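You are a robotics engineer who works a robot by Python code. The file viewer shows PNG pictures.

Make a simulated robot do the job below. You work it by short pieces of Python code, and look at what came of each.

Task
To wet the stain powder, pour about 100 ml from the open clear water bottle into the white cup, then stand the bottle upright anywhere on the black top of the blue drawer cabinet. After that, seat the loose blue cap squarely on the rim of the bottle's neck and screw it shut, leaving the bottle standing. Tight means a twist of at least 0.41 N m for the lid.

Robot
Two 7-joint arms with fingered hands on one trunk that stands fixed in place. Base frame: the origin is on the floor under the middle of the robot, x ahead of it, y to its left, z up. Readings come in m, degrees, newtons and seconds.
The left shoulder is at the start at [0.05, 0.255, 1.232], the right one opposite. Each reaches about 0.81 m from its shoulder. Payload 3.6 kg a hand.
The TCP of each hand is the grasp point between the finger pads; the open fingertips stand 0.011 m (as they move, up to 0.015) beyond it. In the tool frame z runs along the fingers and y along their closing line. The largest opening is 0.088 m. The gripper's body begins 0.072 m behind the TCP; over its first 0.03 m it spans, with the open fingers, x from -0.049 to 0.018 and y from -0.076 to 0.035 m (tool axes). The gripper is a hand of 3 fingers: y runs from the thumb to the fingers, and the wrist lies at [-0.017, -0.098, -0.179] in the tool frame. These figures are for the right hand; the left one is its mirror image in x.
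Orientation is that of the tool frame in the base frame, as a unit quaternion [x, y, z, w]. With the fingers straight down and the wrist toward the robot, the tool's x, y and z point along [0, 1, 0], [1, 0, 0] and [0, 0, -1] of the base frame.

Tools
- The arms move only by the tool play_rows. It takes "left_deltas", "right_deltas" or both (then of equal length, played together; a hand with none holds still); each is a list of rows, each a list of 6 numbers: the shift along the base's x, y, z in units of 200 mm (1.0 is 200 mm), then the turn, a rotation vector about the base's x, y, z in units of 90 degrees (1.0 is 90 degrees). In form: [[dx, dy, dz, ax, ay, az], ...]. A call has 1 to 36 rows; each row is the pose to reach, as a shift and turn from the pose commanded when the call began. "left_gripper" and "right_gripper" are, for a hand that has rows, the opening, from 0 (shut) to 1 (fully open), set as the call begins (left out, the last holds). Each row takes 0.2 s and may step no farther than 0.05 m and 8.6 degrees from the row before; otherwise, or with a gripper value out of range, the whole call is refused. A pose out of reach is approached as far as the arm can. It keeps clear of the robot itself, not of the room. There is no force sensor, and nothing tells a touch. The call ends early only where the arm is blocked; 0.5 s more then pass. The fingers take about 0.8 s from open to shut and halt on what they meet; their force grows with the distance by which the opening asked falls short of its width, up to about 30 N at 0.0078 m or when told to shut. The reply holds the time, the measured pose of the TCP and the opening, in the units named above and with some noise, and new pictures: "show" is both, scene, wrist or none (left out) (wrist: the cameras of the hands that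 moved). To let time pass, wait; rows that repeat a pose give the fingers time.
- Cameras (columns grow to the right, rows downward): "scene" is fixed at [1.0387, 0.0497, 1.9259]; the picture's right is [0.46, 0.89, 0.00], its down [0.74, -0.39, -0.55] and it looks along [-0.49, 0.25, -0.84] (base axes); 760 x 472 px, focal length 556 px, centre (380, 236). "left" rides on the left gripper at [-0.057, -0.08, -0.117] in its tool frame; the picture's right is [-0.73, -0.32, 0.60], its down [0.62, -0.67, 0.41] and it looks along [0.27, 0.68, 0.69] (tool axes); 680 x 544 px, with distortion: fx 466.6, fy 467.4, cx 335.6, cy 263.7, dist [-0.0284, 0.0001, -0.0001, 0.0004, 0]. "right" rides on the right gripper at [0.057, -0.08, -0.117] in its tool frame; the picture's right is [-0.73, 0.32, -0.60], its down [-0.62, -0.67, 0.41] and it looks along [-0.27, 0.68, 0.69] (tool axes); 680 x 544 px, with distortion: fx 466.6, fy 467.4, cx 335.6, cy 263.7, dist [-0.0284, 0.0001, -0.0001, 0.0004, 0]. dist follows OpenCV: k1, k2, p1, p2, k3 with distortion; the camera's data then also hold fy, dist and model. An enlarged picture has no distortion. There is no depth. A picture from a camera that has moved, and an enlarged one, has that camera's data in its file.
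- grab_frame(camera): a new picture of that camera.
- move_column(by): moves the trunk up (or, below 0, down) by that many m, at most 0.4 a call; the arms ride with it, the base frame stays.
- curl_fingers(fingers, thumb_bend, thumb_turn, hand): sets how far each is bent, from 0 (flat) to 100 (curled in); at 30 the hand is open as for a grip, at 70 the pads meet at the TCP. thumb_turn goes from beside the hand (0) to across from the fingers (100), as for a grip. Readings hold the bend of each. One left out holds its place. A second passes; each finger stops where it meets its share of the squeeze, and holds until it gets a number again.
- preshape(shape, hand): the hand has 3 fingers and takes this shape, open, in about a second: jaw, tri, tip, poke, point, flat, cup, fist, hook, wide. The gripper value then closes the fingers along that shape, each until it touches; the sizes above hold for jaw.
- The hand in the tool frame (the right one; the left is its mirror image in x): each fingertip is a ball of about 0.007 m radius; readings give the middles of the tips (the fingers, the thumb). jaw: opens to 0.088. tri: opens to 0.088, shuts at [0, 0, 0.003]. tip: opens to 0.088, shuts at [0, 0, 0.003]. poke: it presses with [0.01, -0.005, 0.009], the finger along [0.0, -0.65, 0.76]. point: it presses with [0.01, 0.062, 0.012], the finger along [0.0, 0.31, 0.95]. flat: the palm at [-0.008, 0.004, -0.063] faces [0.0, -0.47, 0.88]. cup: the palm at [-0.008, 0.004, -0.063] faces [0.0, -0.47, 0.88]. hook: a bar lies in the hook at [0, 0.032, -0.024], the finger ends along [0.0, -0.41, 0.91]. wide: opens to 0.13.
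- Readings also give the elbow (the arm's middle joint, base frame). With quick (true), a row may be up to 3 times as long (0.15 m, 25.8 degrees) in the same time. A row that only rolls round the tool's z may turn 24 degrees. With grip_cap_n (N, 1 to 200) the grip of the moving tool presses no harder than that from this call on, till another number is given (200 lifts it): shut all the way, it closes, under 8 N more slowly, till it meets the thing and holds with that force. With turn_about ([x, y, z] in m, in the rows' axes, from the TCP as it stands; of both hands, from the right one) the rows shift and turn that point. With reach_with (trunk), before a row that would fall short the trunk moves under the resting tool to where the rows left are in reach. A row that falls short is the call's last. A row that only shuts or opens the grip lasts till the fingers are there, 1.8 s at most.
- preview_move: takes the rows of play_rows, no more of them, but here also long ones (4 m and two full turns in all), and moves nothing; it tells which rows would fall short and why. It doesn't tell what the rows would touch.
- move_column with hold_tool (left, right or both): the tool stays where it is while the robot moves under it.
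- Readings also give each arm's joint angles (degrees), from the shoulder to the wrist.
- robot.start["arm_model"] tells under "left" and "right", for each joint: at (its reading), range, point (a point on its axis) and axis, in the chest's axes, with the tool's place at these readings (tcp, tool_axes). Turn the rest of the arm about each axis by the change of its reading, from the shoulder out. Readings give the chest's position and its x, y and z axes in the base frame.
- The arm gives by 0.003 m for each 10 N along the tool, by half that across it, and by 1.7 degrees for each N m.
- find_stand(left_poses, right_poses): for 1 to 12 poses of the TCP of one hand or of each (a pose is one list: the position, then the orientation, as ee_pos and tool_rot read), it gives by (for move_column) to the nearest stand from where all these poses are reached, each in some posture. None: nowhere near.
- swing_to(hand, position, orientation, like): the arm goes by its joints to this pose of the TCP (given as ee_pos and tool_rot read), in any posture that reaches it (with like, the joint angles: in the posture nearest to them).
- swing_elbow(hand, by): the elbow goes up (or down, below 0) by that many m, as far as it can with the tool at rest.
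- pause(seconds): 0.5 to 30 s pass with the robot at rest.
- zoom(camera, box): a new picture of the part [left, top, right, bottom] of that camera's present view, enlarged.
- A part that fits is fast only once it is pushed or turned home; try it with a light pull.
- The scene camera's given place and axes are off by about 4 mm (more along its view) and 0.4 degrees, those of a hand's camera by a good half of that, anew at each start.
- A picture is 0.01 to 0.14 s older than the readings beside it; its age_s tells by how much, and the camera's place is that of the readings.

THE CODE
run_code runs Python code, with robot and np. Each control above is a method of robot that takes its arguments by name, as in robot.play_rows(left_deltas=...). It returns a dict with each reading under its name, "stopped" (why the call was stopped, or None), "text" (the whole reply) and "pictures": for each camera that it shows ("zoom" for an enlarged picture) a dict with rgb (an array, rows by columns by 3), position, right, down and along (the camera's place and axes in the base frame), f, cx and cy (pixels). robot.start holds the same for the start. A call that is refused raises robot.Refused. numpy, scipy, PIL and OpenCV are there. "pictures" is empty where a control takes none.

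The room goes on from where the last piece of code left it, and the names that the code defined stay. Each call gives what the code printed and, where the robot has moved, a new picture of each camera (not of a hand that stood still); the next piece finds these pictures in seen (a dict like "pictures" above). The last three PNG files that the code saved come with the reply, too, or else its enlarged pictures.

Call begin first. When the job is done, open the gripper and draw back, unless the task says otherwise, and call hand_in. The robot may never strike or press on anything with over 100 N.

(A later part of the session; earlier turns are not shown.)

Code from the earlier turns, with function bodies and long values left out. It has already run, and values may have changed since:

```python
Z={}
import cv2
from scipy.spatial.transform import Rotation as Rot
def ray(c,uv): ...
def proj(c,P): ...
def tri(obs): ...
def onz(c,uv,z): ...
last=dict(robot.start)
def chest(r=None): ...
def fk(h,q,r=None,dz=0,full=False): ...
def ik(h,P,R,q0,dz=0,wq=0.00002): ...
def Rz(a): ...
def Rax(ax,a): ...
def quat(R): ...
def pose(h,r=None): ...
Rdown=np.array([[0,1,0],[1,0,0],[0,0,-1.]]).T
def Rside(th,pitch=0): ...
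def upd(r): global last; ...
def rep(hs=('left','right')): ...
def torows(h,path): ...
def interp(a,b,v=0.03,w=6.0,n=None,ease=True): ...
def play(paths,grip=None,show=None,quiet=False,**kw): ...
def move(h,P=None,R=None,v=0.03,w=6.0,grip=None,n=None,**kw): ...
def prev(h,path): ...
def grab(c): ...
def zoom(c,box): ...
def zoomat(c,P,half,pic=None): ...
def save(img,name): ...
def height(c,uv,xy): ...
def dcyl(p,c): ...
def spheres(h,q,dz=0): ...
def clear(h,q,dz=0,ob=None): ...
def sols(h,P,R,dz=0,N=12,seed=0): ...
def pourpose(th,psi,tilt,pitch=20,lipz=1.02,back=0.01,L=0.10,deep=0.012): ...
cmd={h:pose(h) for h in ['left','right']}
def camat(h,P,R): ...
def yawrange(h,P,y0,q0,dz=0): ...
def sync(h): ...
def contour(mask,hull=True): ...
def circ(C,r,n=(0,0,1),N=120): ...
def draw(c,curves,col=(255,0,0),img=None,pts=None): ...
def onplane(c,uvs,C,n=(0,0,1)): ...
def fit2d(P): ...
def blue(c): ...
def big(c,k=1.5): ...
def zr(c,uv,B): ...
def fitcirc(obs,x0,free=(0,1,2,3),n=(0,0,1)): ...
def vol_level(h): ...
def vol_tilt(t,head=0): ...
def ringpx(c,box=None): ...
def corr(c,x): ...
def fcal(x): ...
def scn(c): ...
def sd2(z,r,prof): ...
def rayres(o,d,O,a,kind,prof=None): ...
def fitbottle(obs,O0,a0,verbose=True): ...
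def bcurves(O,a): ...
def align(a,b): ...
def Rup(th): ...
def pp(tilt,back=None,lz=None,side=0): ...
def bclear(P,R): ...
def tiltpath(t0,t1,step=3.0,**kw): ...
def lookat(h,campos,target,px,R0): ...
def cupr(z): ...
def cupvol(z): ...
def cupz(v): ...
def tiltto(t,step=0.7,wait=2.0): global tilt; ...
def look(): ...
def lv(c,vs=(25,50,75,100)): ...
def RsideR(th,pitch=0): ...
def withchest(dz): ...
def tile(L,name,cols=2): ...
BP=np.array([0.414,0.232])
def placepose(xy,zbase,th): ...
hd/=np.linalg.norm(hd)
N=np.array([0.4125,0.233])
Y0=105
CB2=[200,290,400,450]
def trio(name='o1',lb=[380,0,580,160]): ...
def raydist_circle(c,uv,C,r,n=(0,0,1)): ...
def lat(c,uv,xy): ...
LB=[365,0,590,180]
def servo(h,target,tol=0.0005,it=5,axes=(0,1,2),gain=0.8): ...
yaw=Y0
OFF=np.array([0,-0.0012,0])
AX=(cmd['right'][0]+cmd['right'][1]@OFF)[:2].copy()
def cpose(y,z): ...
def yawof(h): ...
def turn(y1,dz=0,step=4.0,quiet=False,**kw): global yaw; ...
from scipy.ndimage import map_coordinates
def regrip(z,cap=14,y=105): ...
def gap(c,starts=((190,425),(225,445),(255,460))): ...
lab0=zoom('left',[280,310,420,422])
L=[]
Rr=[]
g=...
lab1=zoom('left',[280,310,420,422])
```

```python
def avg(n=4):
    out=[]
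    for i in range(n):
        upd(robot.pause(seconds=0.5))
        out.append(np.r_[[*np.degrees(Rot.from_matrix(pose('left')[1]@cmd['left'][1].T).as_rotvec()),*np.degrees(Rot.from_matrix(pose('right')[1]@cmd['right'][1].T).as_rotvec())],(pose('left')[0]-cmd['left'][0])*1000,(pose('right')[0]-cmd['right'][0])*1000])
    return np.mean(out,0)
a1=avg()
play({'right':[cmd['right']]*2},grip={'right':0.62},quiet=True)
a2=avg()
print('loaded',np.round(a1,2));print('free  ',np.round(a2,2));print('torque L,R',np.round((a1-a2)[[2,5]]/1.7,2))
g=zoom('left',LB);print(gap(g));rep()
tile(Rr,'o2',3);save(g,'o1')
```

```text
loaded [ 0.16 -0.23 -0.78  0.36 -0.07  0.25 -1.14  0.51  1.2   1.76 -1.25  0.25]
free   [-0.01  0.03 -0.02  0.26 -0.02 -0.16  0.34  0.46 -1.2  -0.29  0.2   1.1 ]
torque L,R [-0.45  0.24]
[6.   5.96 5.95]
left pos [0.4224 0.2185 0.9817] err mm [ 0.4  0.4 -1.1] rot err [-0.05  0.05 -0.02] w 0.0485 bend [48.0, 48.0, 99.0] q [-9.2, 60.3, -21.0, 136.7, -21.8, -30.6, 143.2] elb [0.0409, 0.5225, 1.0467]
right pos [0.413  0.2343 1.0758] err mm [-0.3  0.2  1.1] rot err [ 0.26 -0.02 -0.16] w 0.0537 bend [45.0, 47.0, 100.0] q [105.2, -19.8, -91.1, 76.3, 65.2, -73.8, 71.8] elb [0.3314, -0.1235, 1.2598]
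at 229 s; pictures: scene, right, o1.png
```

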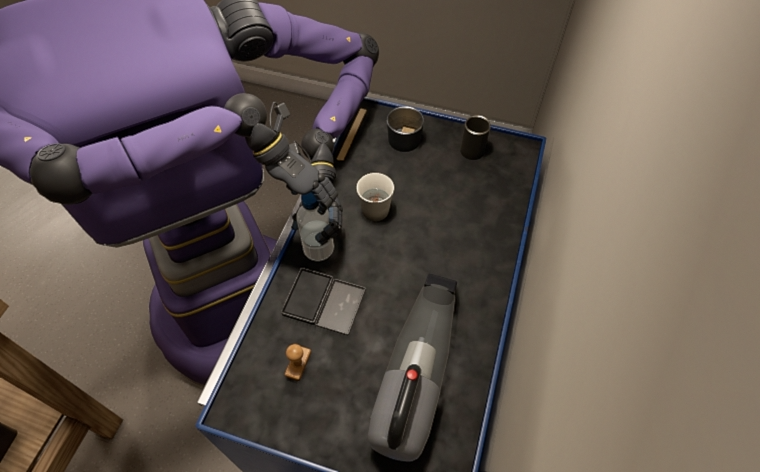

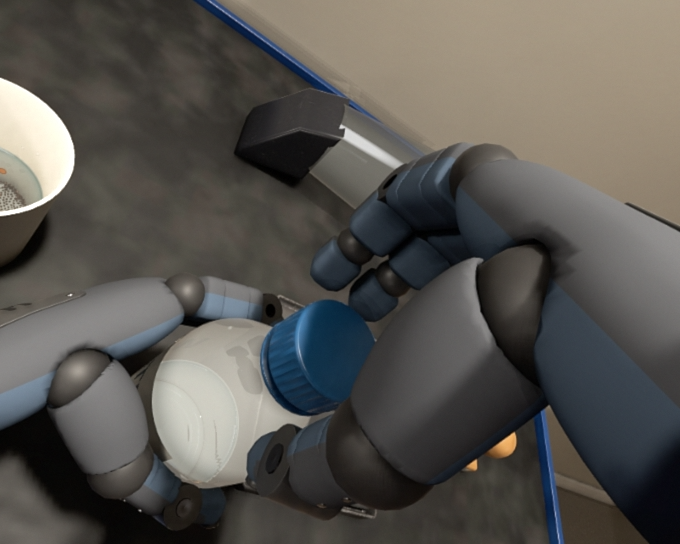

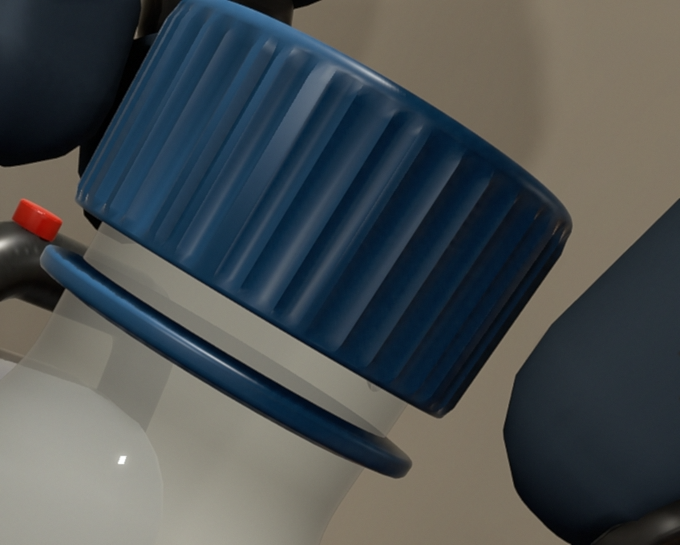

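```python
turn(95,1.0770-cmd['right'][0][2],step=8,quiet=True)
b0=avg(2);print('free',np.round(b0,2))
play({'right':[cmd['right']]*3},grip={'right':0},grip_cap_n=6,quiet=True)
play({'right':[cmd['right']]*2},grip={'right':0},grip_cap_n=16,quiet=True)
play({'right':[cmd['right']]*2},grip={'right':0},grip_cap_n=30,quiet=True)
move('right',cmd['right'][0]+[0,0,-0.001],n=2)
b1=avg(2);print('gripped',np.round(b1,2),last['right_fingertips'])
L=[zoom('left',LB)];Rr=[zoom('right',CB2)];Lb=[zoom('left',[280,310,420,422])]
for y in [88,81,74,67,60]:
    turn(y,0,step=2.5)
    L.append(zoom('left',LB));Rr.append(zoom('right',CB2));print('   gap',gap(L[-1]))
    if yawof('left')<-1.7: break
Lb.append(zoom('left',[280,310,420,422]))
b2=avg(3);print('loaded',np.round(b2,2))
tile([L[0],L[-1]]+Lb,'o1');tile(Rr,'o2',3)
```

```text
free [-0.05  0.05 -0.02 -0.01  0.23  0.04  0.26  0.61 -0.95  0.22 -0.12  0.15]
right pos [0.4121 0.2354 1.0767] err mm [-0.   0.7  0.7] rot err [0.22 0.12 0.39] w 0.0192 bend [62.0, 60.0, 100.0] q [98.6, -16.7, -84.2, 60.8, 102.6, -60.4, -20.2] elb [0.3448, -0.1371, 1.2286]
gripped [ 0.17 -0.08  0.02  0.22  0.18  0.39 -1.74 -0.29 -0.95 -0.23  0.68  0.7 ] [[0.0105, 0.0162, 0.0018], [-0.0103, 0.015, 0.0023], [0.0008, -0.0227, 0.002]]
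yaw 88 R err [-0.8 -0.1  0.7] z 1.0767 Ryaw 0.28 Lyaw -0.42 L err [-1.6 -0.2 -0.8] w 0.0188 0.0484 q2 -15.4
   gap [5.98 5.96 5.91]
yaw 81 R err [-0.4  0.3  1. ] z 1.077 Ryaw 0.85 Lyaw -0.78 L err [-1.4 -0.2 -0.8] w 0.0185 0.0489 q2 -14.3
   gap [5.96 5.96 5.93]
yaw 74 R err [-0.4 -0.6  0.9] z 1.0769 Ryaw 0.71 Lyaw -0.74 L err [-1.7 -0.1 -0.8] w 0.0185 0.0493 q2 -14.0
   gap [5.96 5.96 5.91]
yaw 67 R err [-0.8 -0.9  0.9] z 1.0769 Ryaw 0.99 Lyaw -1.01 L err [-2.2 -0.8 -0.7] w 0.0184 0.0492 q2 -14.0
   gap [5.96 5.95 5.93]
yaw 60 R err [-0.2 -0.9  0.8] z 1.0768 Ryaw 1.04 Lyaw -1.22 L err [-2.2 -1.1 -0.7] w 0.0179 0.0493 q2 -14.3
   gap [5.95 5.93 5.89]
loaded [ 0.14 -0.17 -1.26  0.05  0.03  1.15 -2.5  -1.03 -0.78 -0.6  -0.86  0.8 ]
at 245 s; pictures: scene, right, o1.png
```

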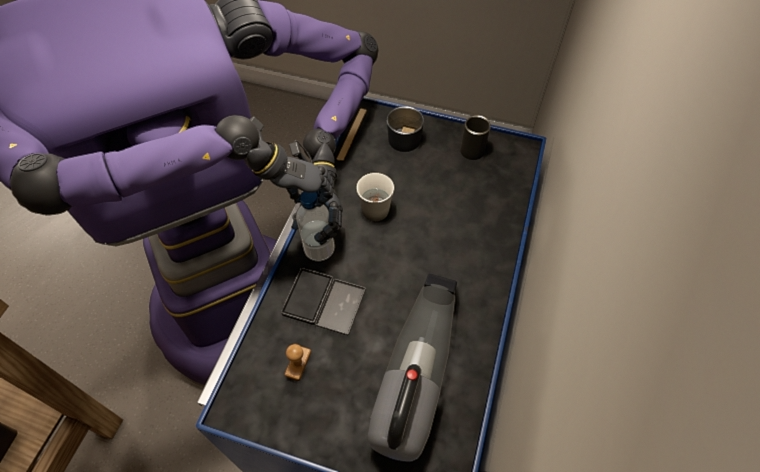

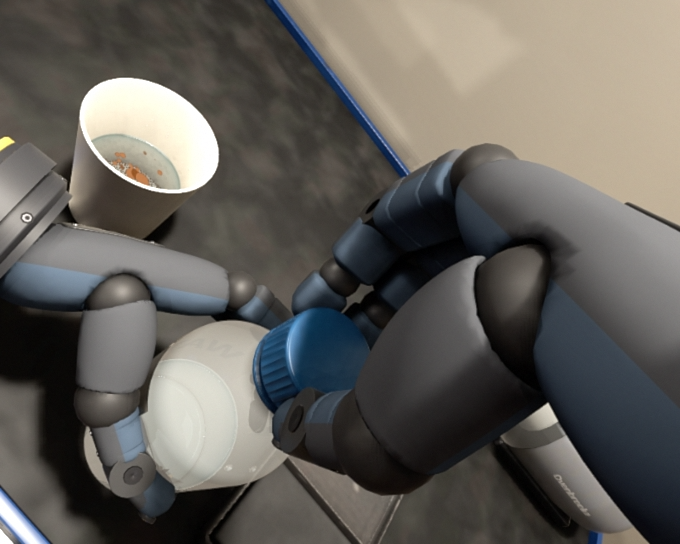

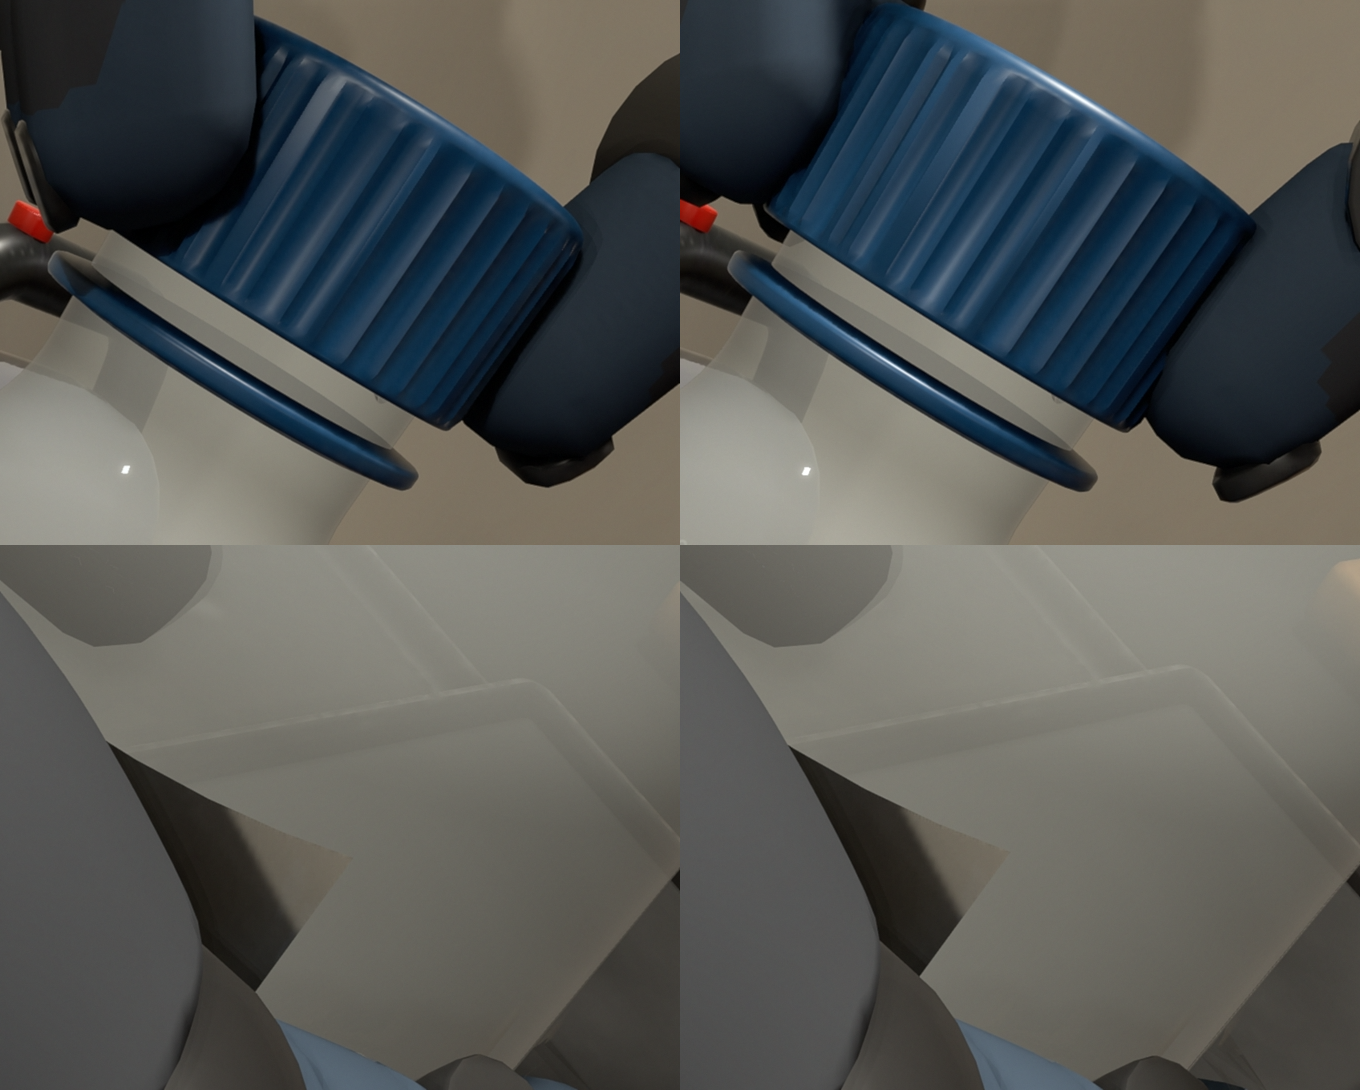

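```python
play({'right':[cmd['right']]*2},grip={'right':0},grip_cap_n=8,quiet=True)
play({'right':[cmd['right']]*3},grip={'right':0.7},quiet=True)
b3=avg(3);print('free',np.round(b3,2));print('torque L,R (N m)',np.round((b2-b3)[[2,5]]/1.7,2))
move('right',cmd['right'][0]+[0,0,0.05],v=0.012)
g=zoom('left',LB);print(gap(g));save(g,'o1')
tg=lookat('right',np.array([0.43,-0.02,1.21]),[*BP,0.99],(170,190),Rz(90)@Rdown)
move('right',[0.45,0.16,1.14],Rz(75)@Rdown,v=0.02)
move('right',*tg,v=0.02)
save(zoomat('right',[*N,0.99],150),'o2');save(zoomat('scene',[*N,0.99],50),'o3')
```

```text
free [-0.03  0.2  -0.06  0.    0.   -0.02 -0.97  0.27 -0.58  0.4   0.14  0.97]
torque L,R (N m) [-0.71  0.69]
right pos [0.4138 0.2348 1.1252] err mm [ 1.   0.2 -0.8] rot err [ 0.    0.   -0.02] w 0.0605 bend [42.0, 43.0, 99.0] q [108.5, -14.8, -87.6, 73.0, 83.5, -60.6, 33.1] elb [0.3399, -0.1445, 1.2863]
[5.95 5.93 5.89]
right pos [0.451  0.1607 1.1384] err mm [ 1.   0.7 -1.6] rot err [ 0.    0.   -0.17] w 0.0605 bend [42.0, 43.0, 99.0] q [106.3, -1.9, -84.9, 76.5, 96.6, -60.2, 5.3] elb [0.3546, -0.2126, 1.2807]
right pos [0.492  0.0772 1.1099] err mm [-1.4 -0.5  0.5] rot err [-0.05  0.11  0.02] w 0.0605 bend [42.0, 43.0, 99.0] q [94.6, 14.2, -78.1, 82.2, 104.7, -56.8, -24.1] elb [0.3624, -0.3009, 1.2119]
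at 254 s; pictures: scene, right, o1.png, o2.png, o3.png
```

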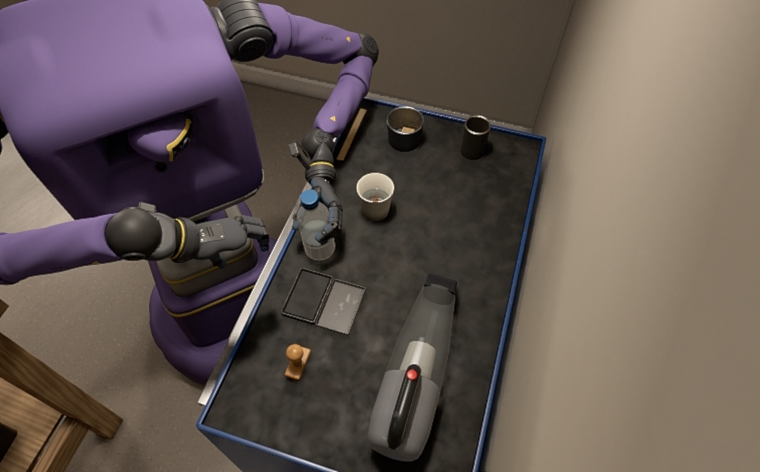

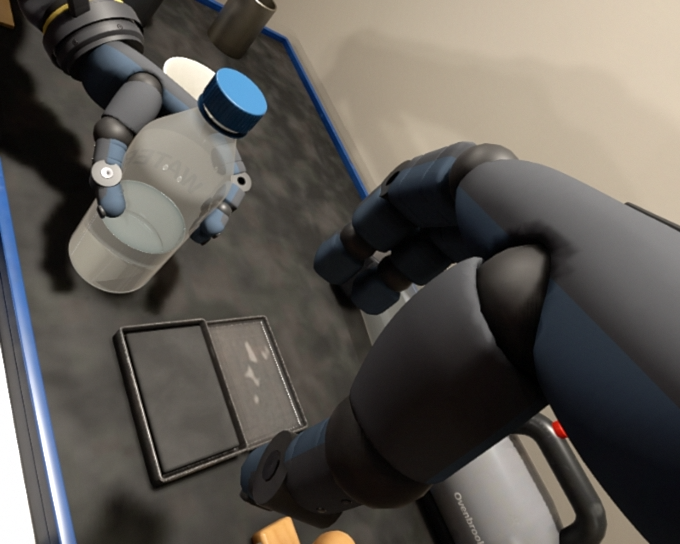

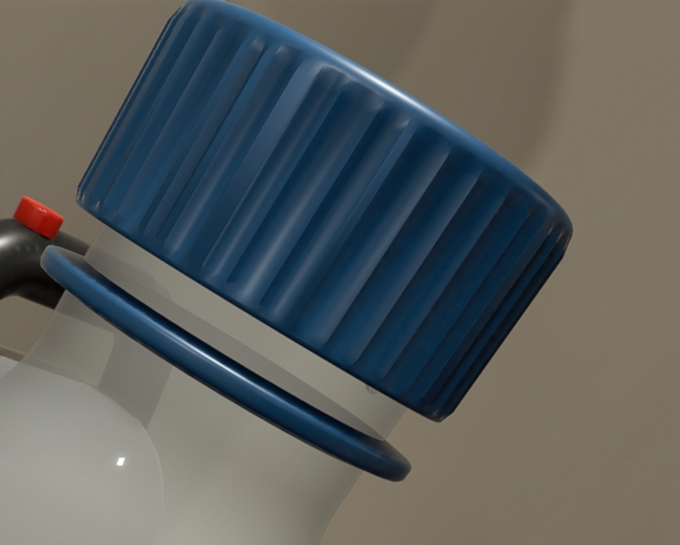

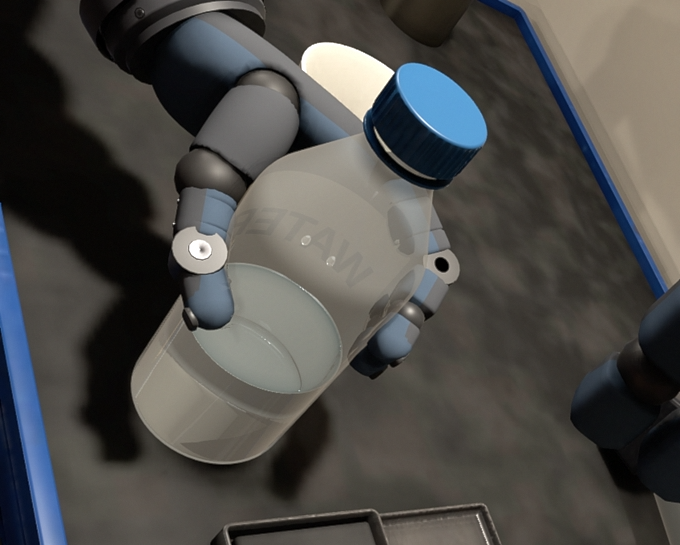

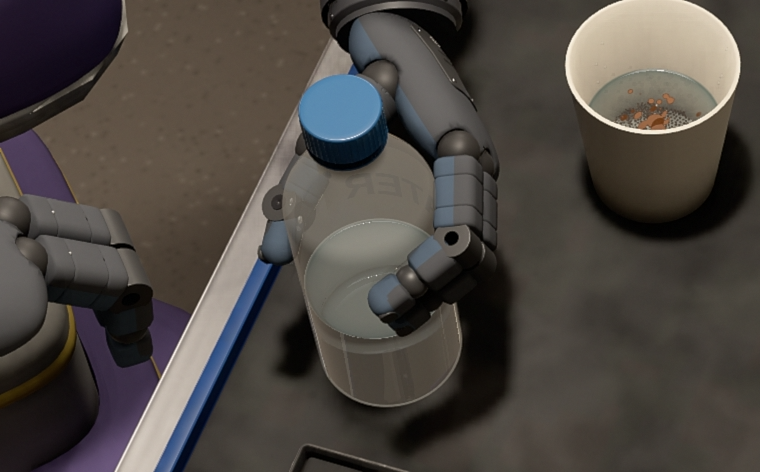

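```python
play({'left':[cmd['left']]*3},grip={'left':0},grip_cap_n=12,quiet=True)
play({'left':[cmd['left']]*4},grip={'left':0},grip_cap_n=3,quiet=True)
play({'left':[cmd['left']]*4},grip={'left':0.68},quiet=True)
play({'left':[cmd['left']]*3},grip={'left':0.8},quiet=True)
play({'left':[cmd['left']]*3},grip={'left':1.0},grip_cap_n=200)
upd(robot.pause(seconds=1))
move('left',cmd['left'][0]-0.02*hd+[0,0,0.01],v=0.006)
print(last['left_fingertips'],clear('left',np.array(last['left_joint angles'])))
save(zoomat('right',[*N,0.99],150),'o2');save(zoomat('scene',[*N,0.99],50),'o3')
```

```text
left pos [0.4206 0.2173 0.984 ] err mm [-1.4 -0.8  1.2] rot err [0.03 0.   0.04] w 0.0849 bend [30.0, 13.0, 99.0] q [-9.6, 60.3, -20.4, 137.0, -21.3, -30.6, 142.8] elb [0.0401, 0.5227, 1.0473]
left pos [0.4115 0.2358 0.9926] err mm [-0.   0.7 -0.2] rot err [ 0.01  0.02 -0.1 ] w 0.0841 bend [30.0, 9.0, 97.0] q [-17.7, 63.9, -12.1, 138.9, -22.1, -28.4, 146.7] elb [0.0281, 0.5324, 1.0652]
[[-0.0099, 0.0522, 0.0036], [0.0103, 0.0516, 0.0028], [-0.0005, -0.0514, 0.0011]] (np.float64(0.025), 'hand2')
at 263 s; pictures: scene, left, o2.png, o3.png
```

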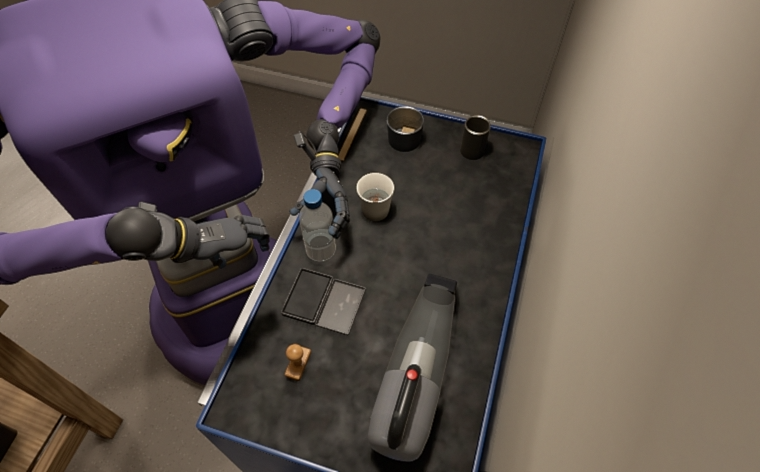

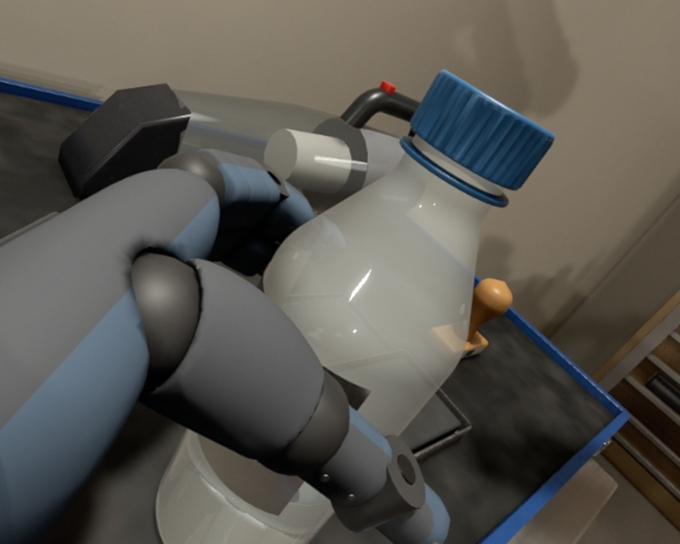

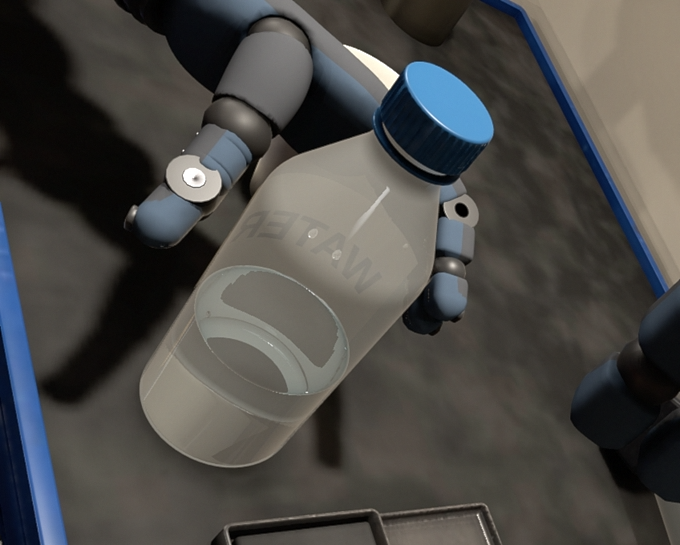

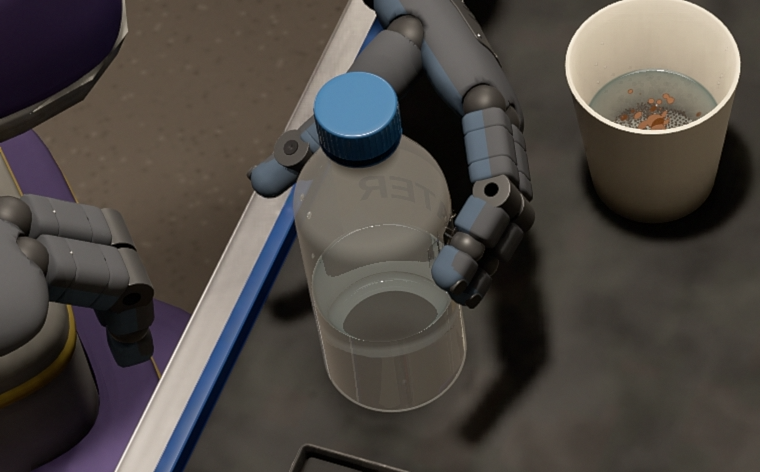

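```python
r=upd(robot.move_column(by=0.05));print(r['stopped'],last['left_ee_pos'],last['left_tool_rot'])
if not r['stopped'] and np.linalg.norm(pose('left')[0][:2]-cmd['left'][0][:2])<0.006:
    r=upd(robot.move_column(by=0.13));print(r['stopped'],last['left_ee_pos'],last['right_ee_pos'])
sync('left');sync('right')
```

```text
None [0.4115, 0.2355, 1.0418] [0.43, 0.695, -0.257, 0.515]
None [0.4115, 0.2351, 1.1718] [0.494, 0.078, 1.2887]
at 266 s; pictures: scene, right, left
```

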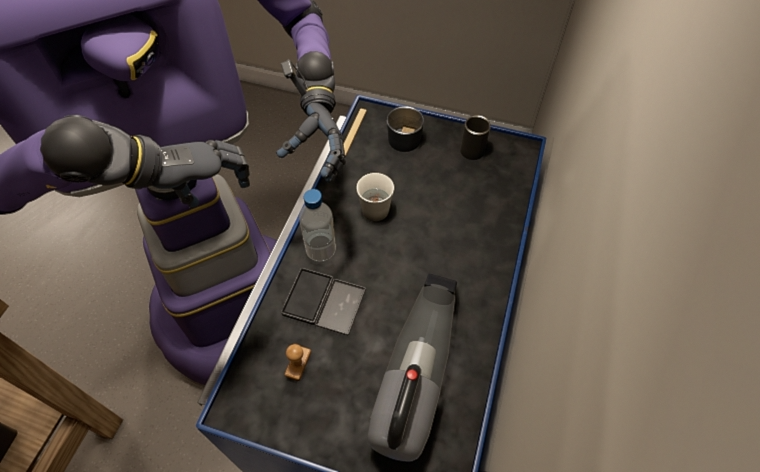

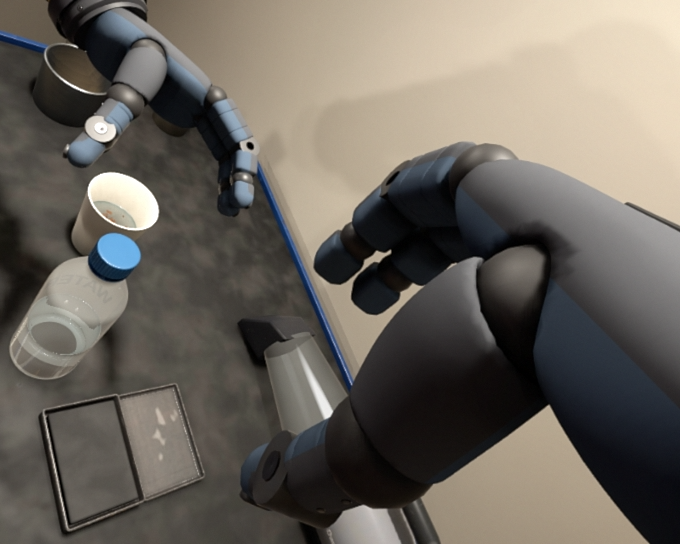

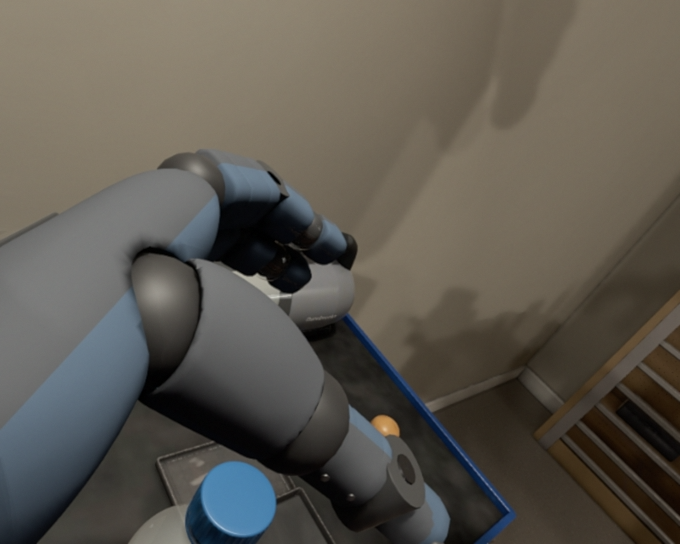

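```python
play({'right':[cmd['right']]*2},grip={'right':1.0},grip_cap_n=200,quiet=True)
r=upd(robot.move_column(by=0.06));print(r['stopped'],last['left_ee_pos'],last['right_ee_pos'],last['left_grip_width'],last['right_grip_width'])
upd(robot.pause(seconds=2))
f=zoom('scene',[180,80,580,472]);tile([Z['all'],f],'o1')
save(lv(scn(zoom('scene',[345,160,425,225]))),'o2')
save(zoom('scene',[270,170,440,290]),'o3')
```

```text
None [0.411, 0.2354, 1.2324] [0.4933, 0.0774, 1.3486] 0.0841 0.082
at 275 s; pictures: scene, right, left, o1.png, o2.png, o3.png
```

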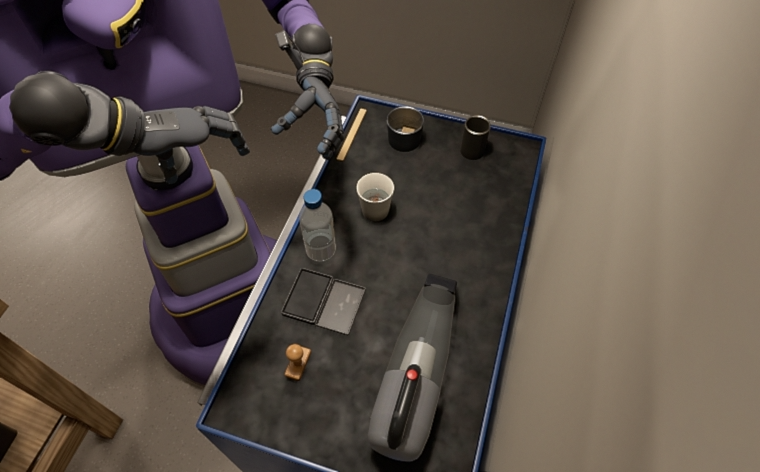

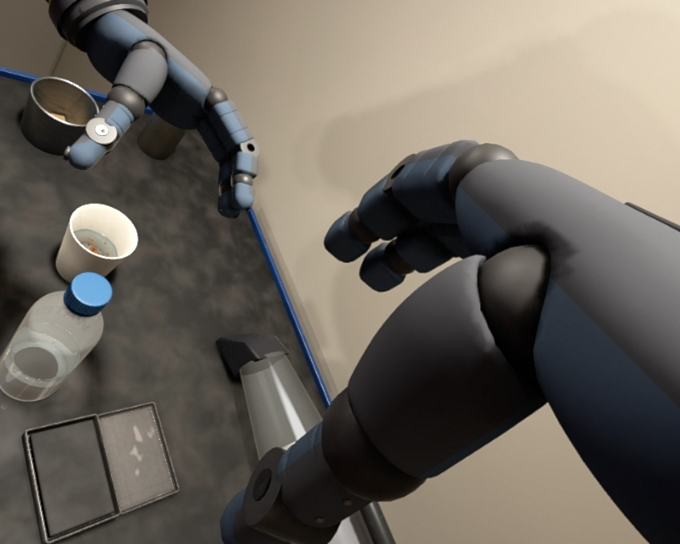

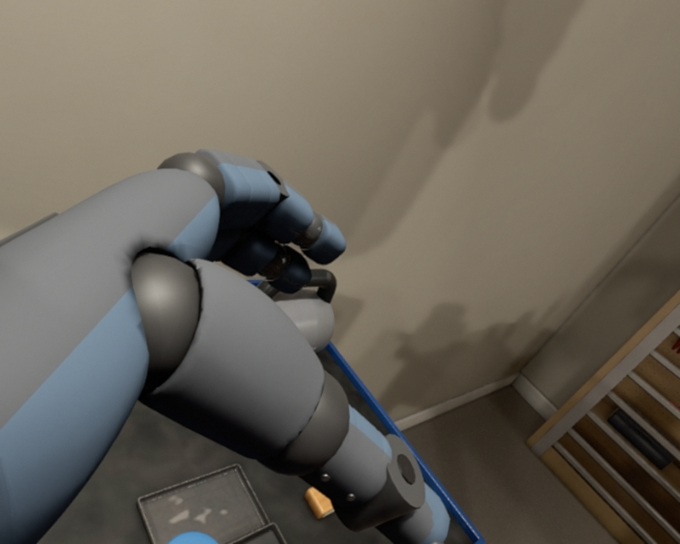

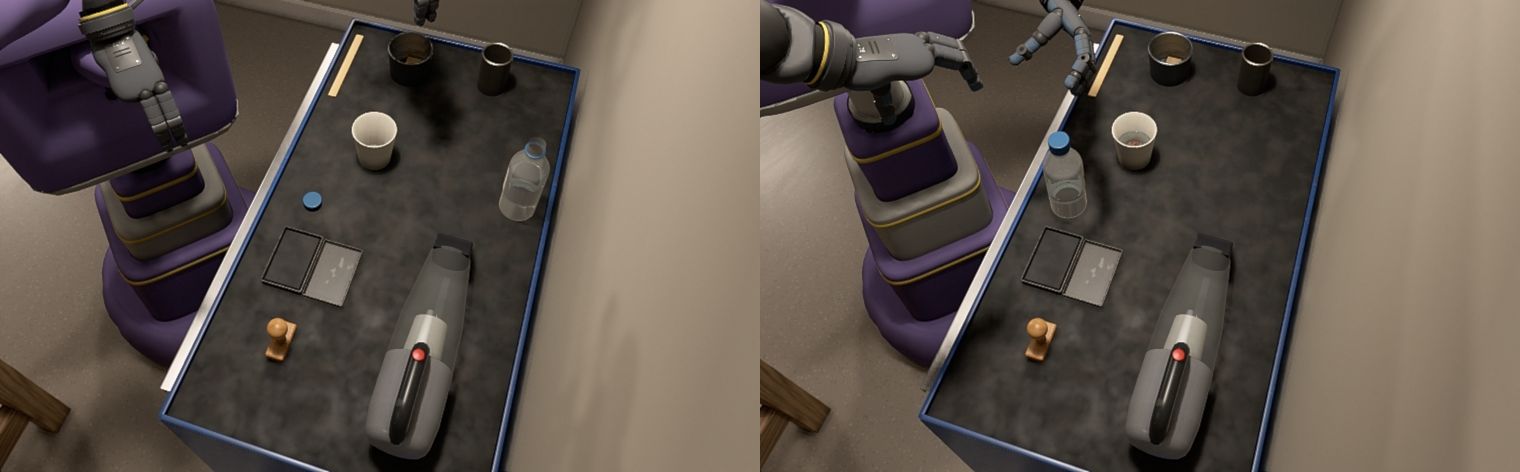

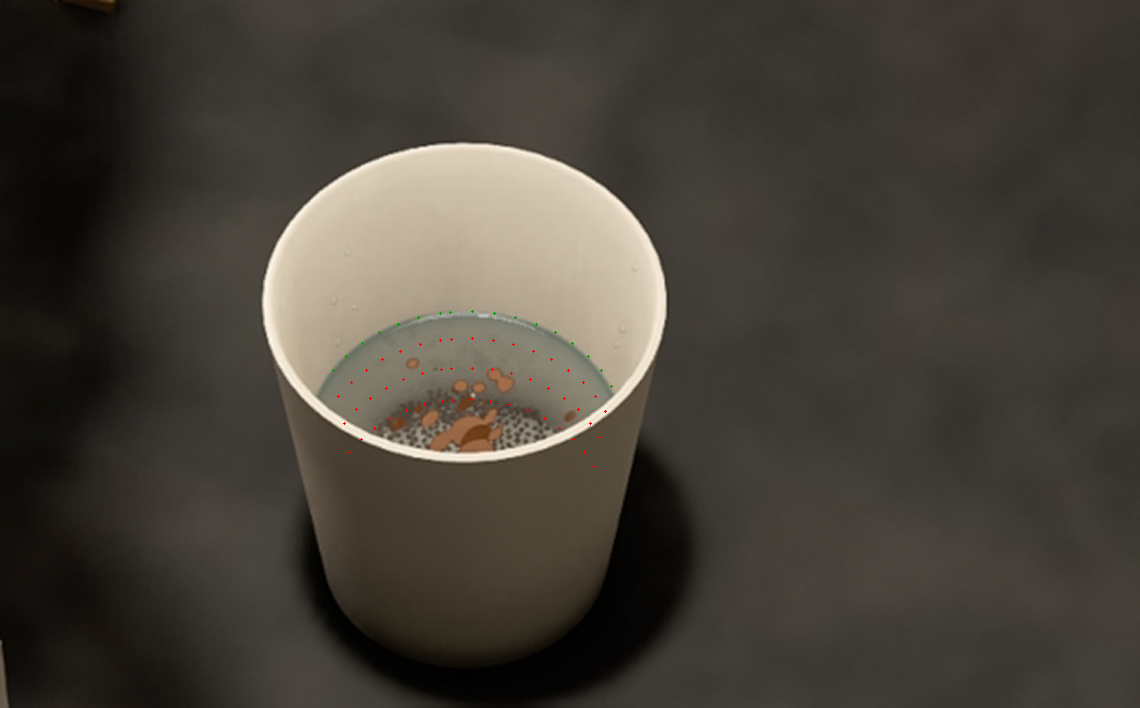

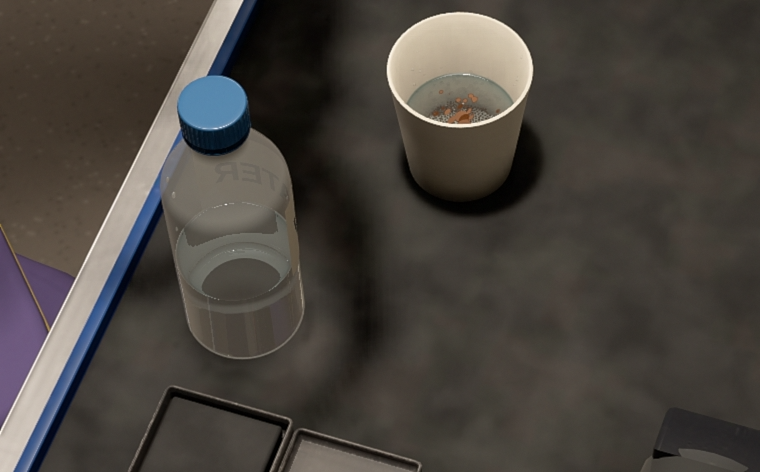

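```python
save(zoom('right',[0,350,100,430]),'o1')
```

```text
at 275 s; pictures: o1.png
```

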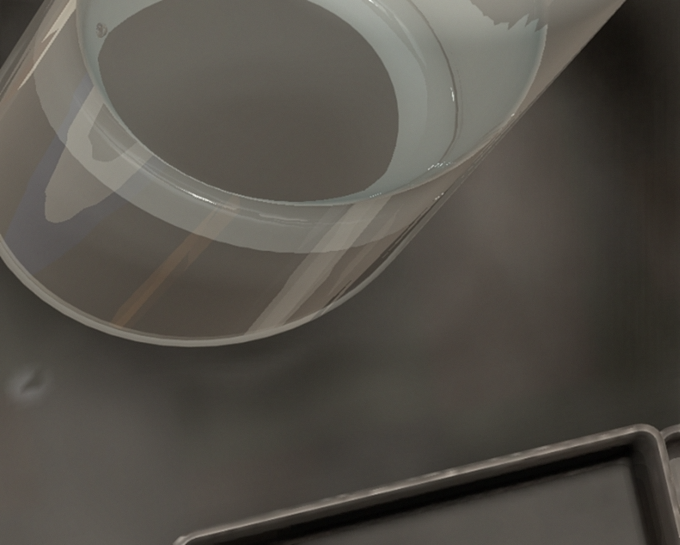

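Request:
hand_in()

```text
Handed in.
```

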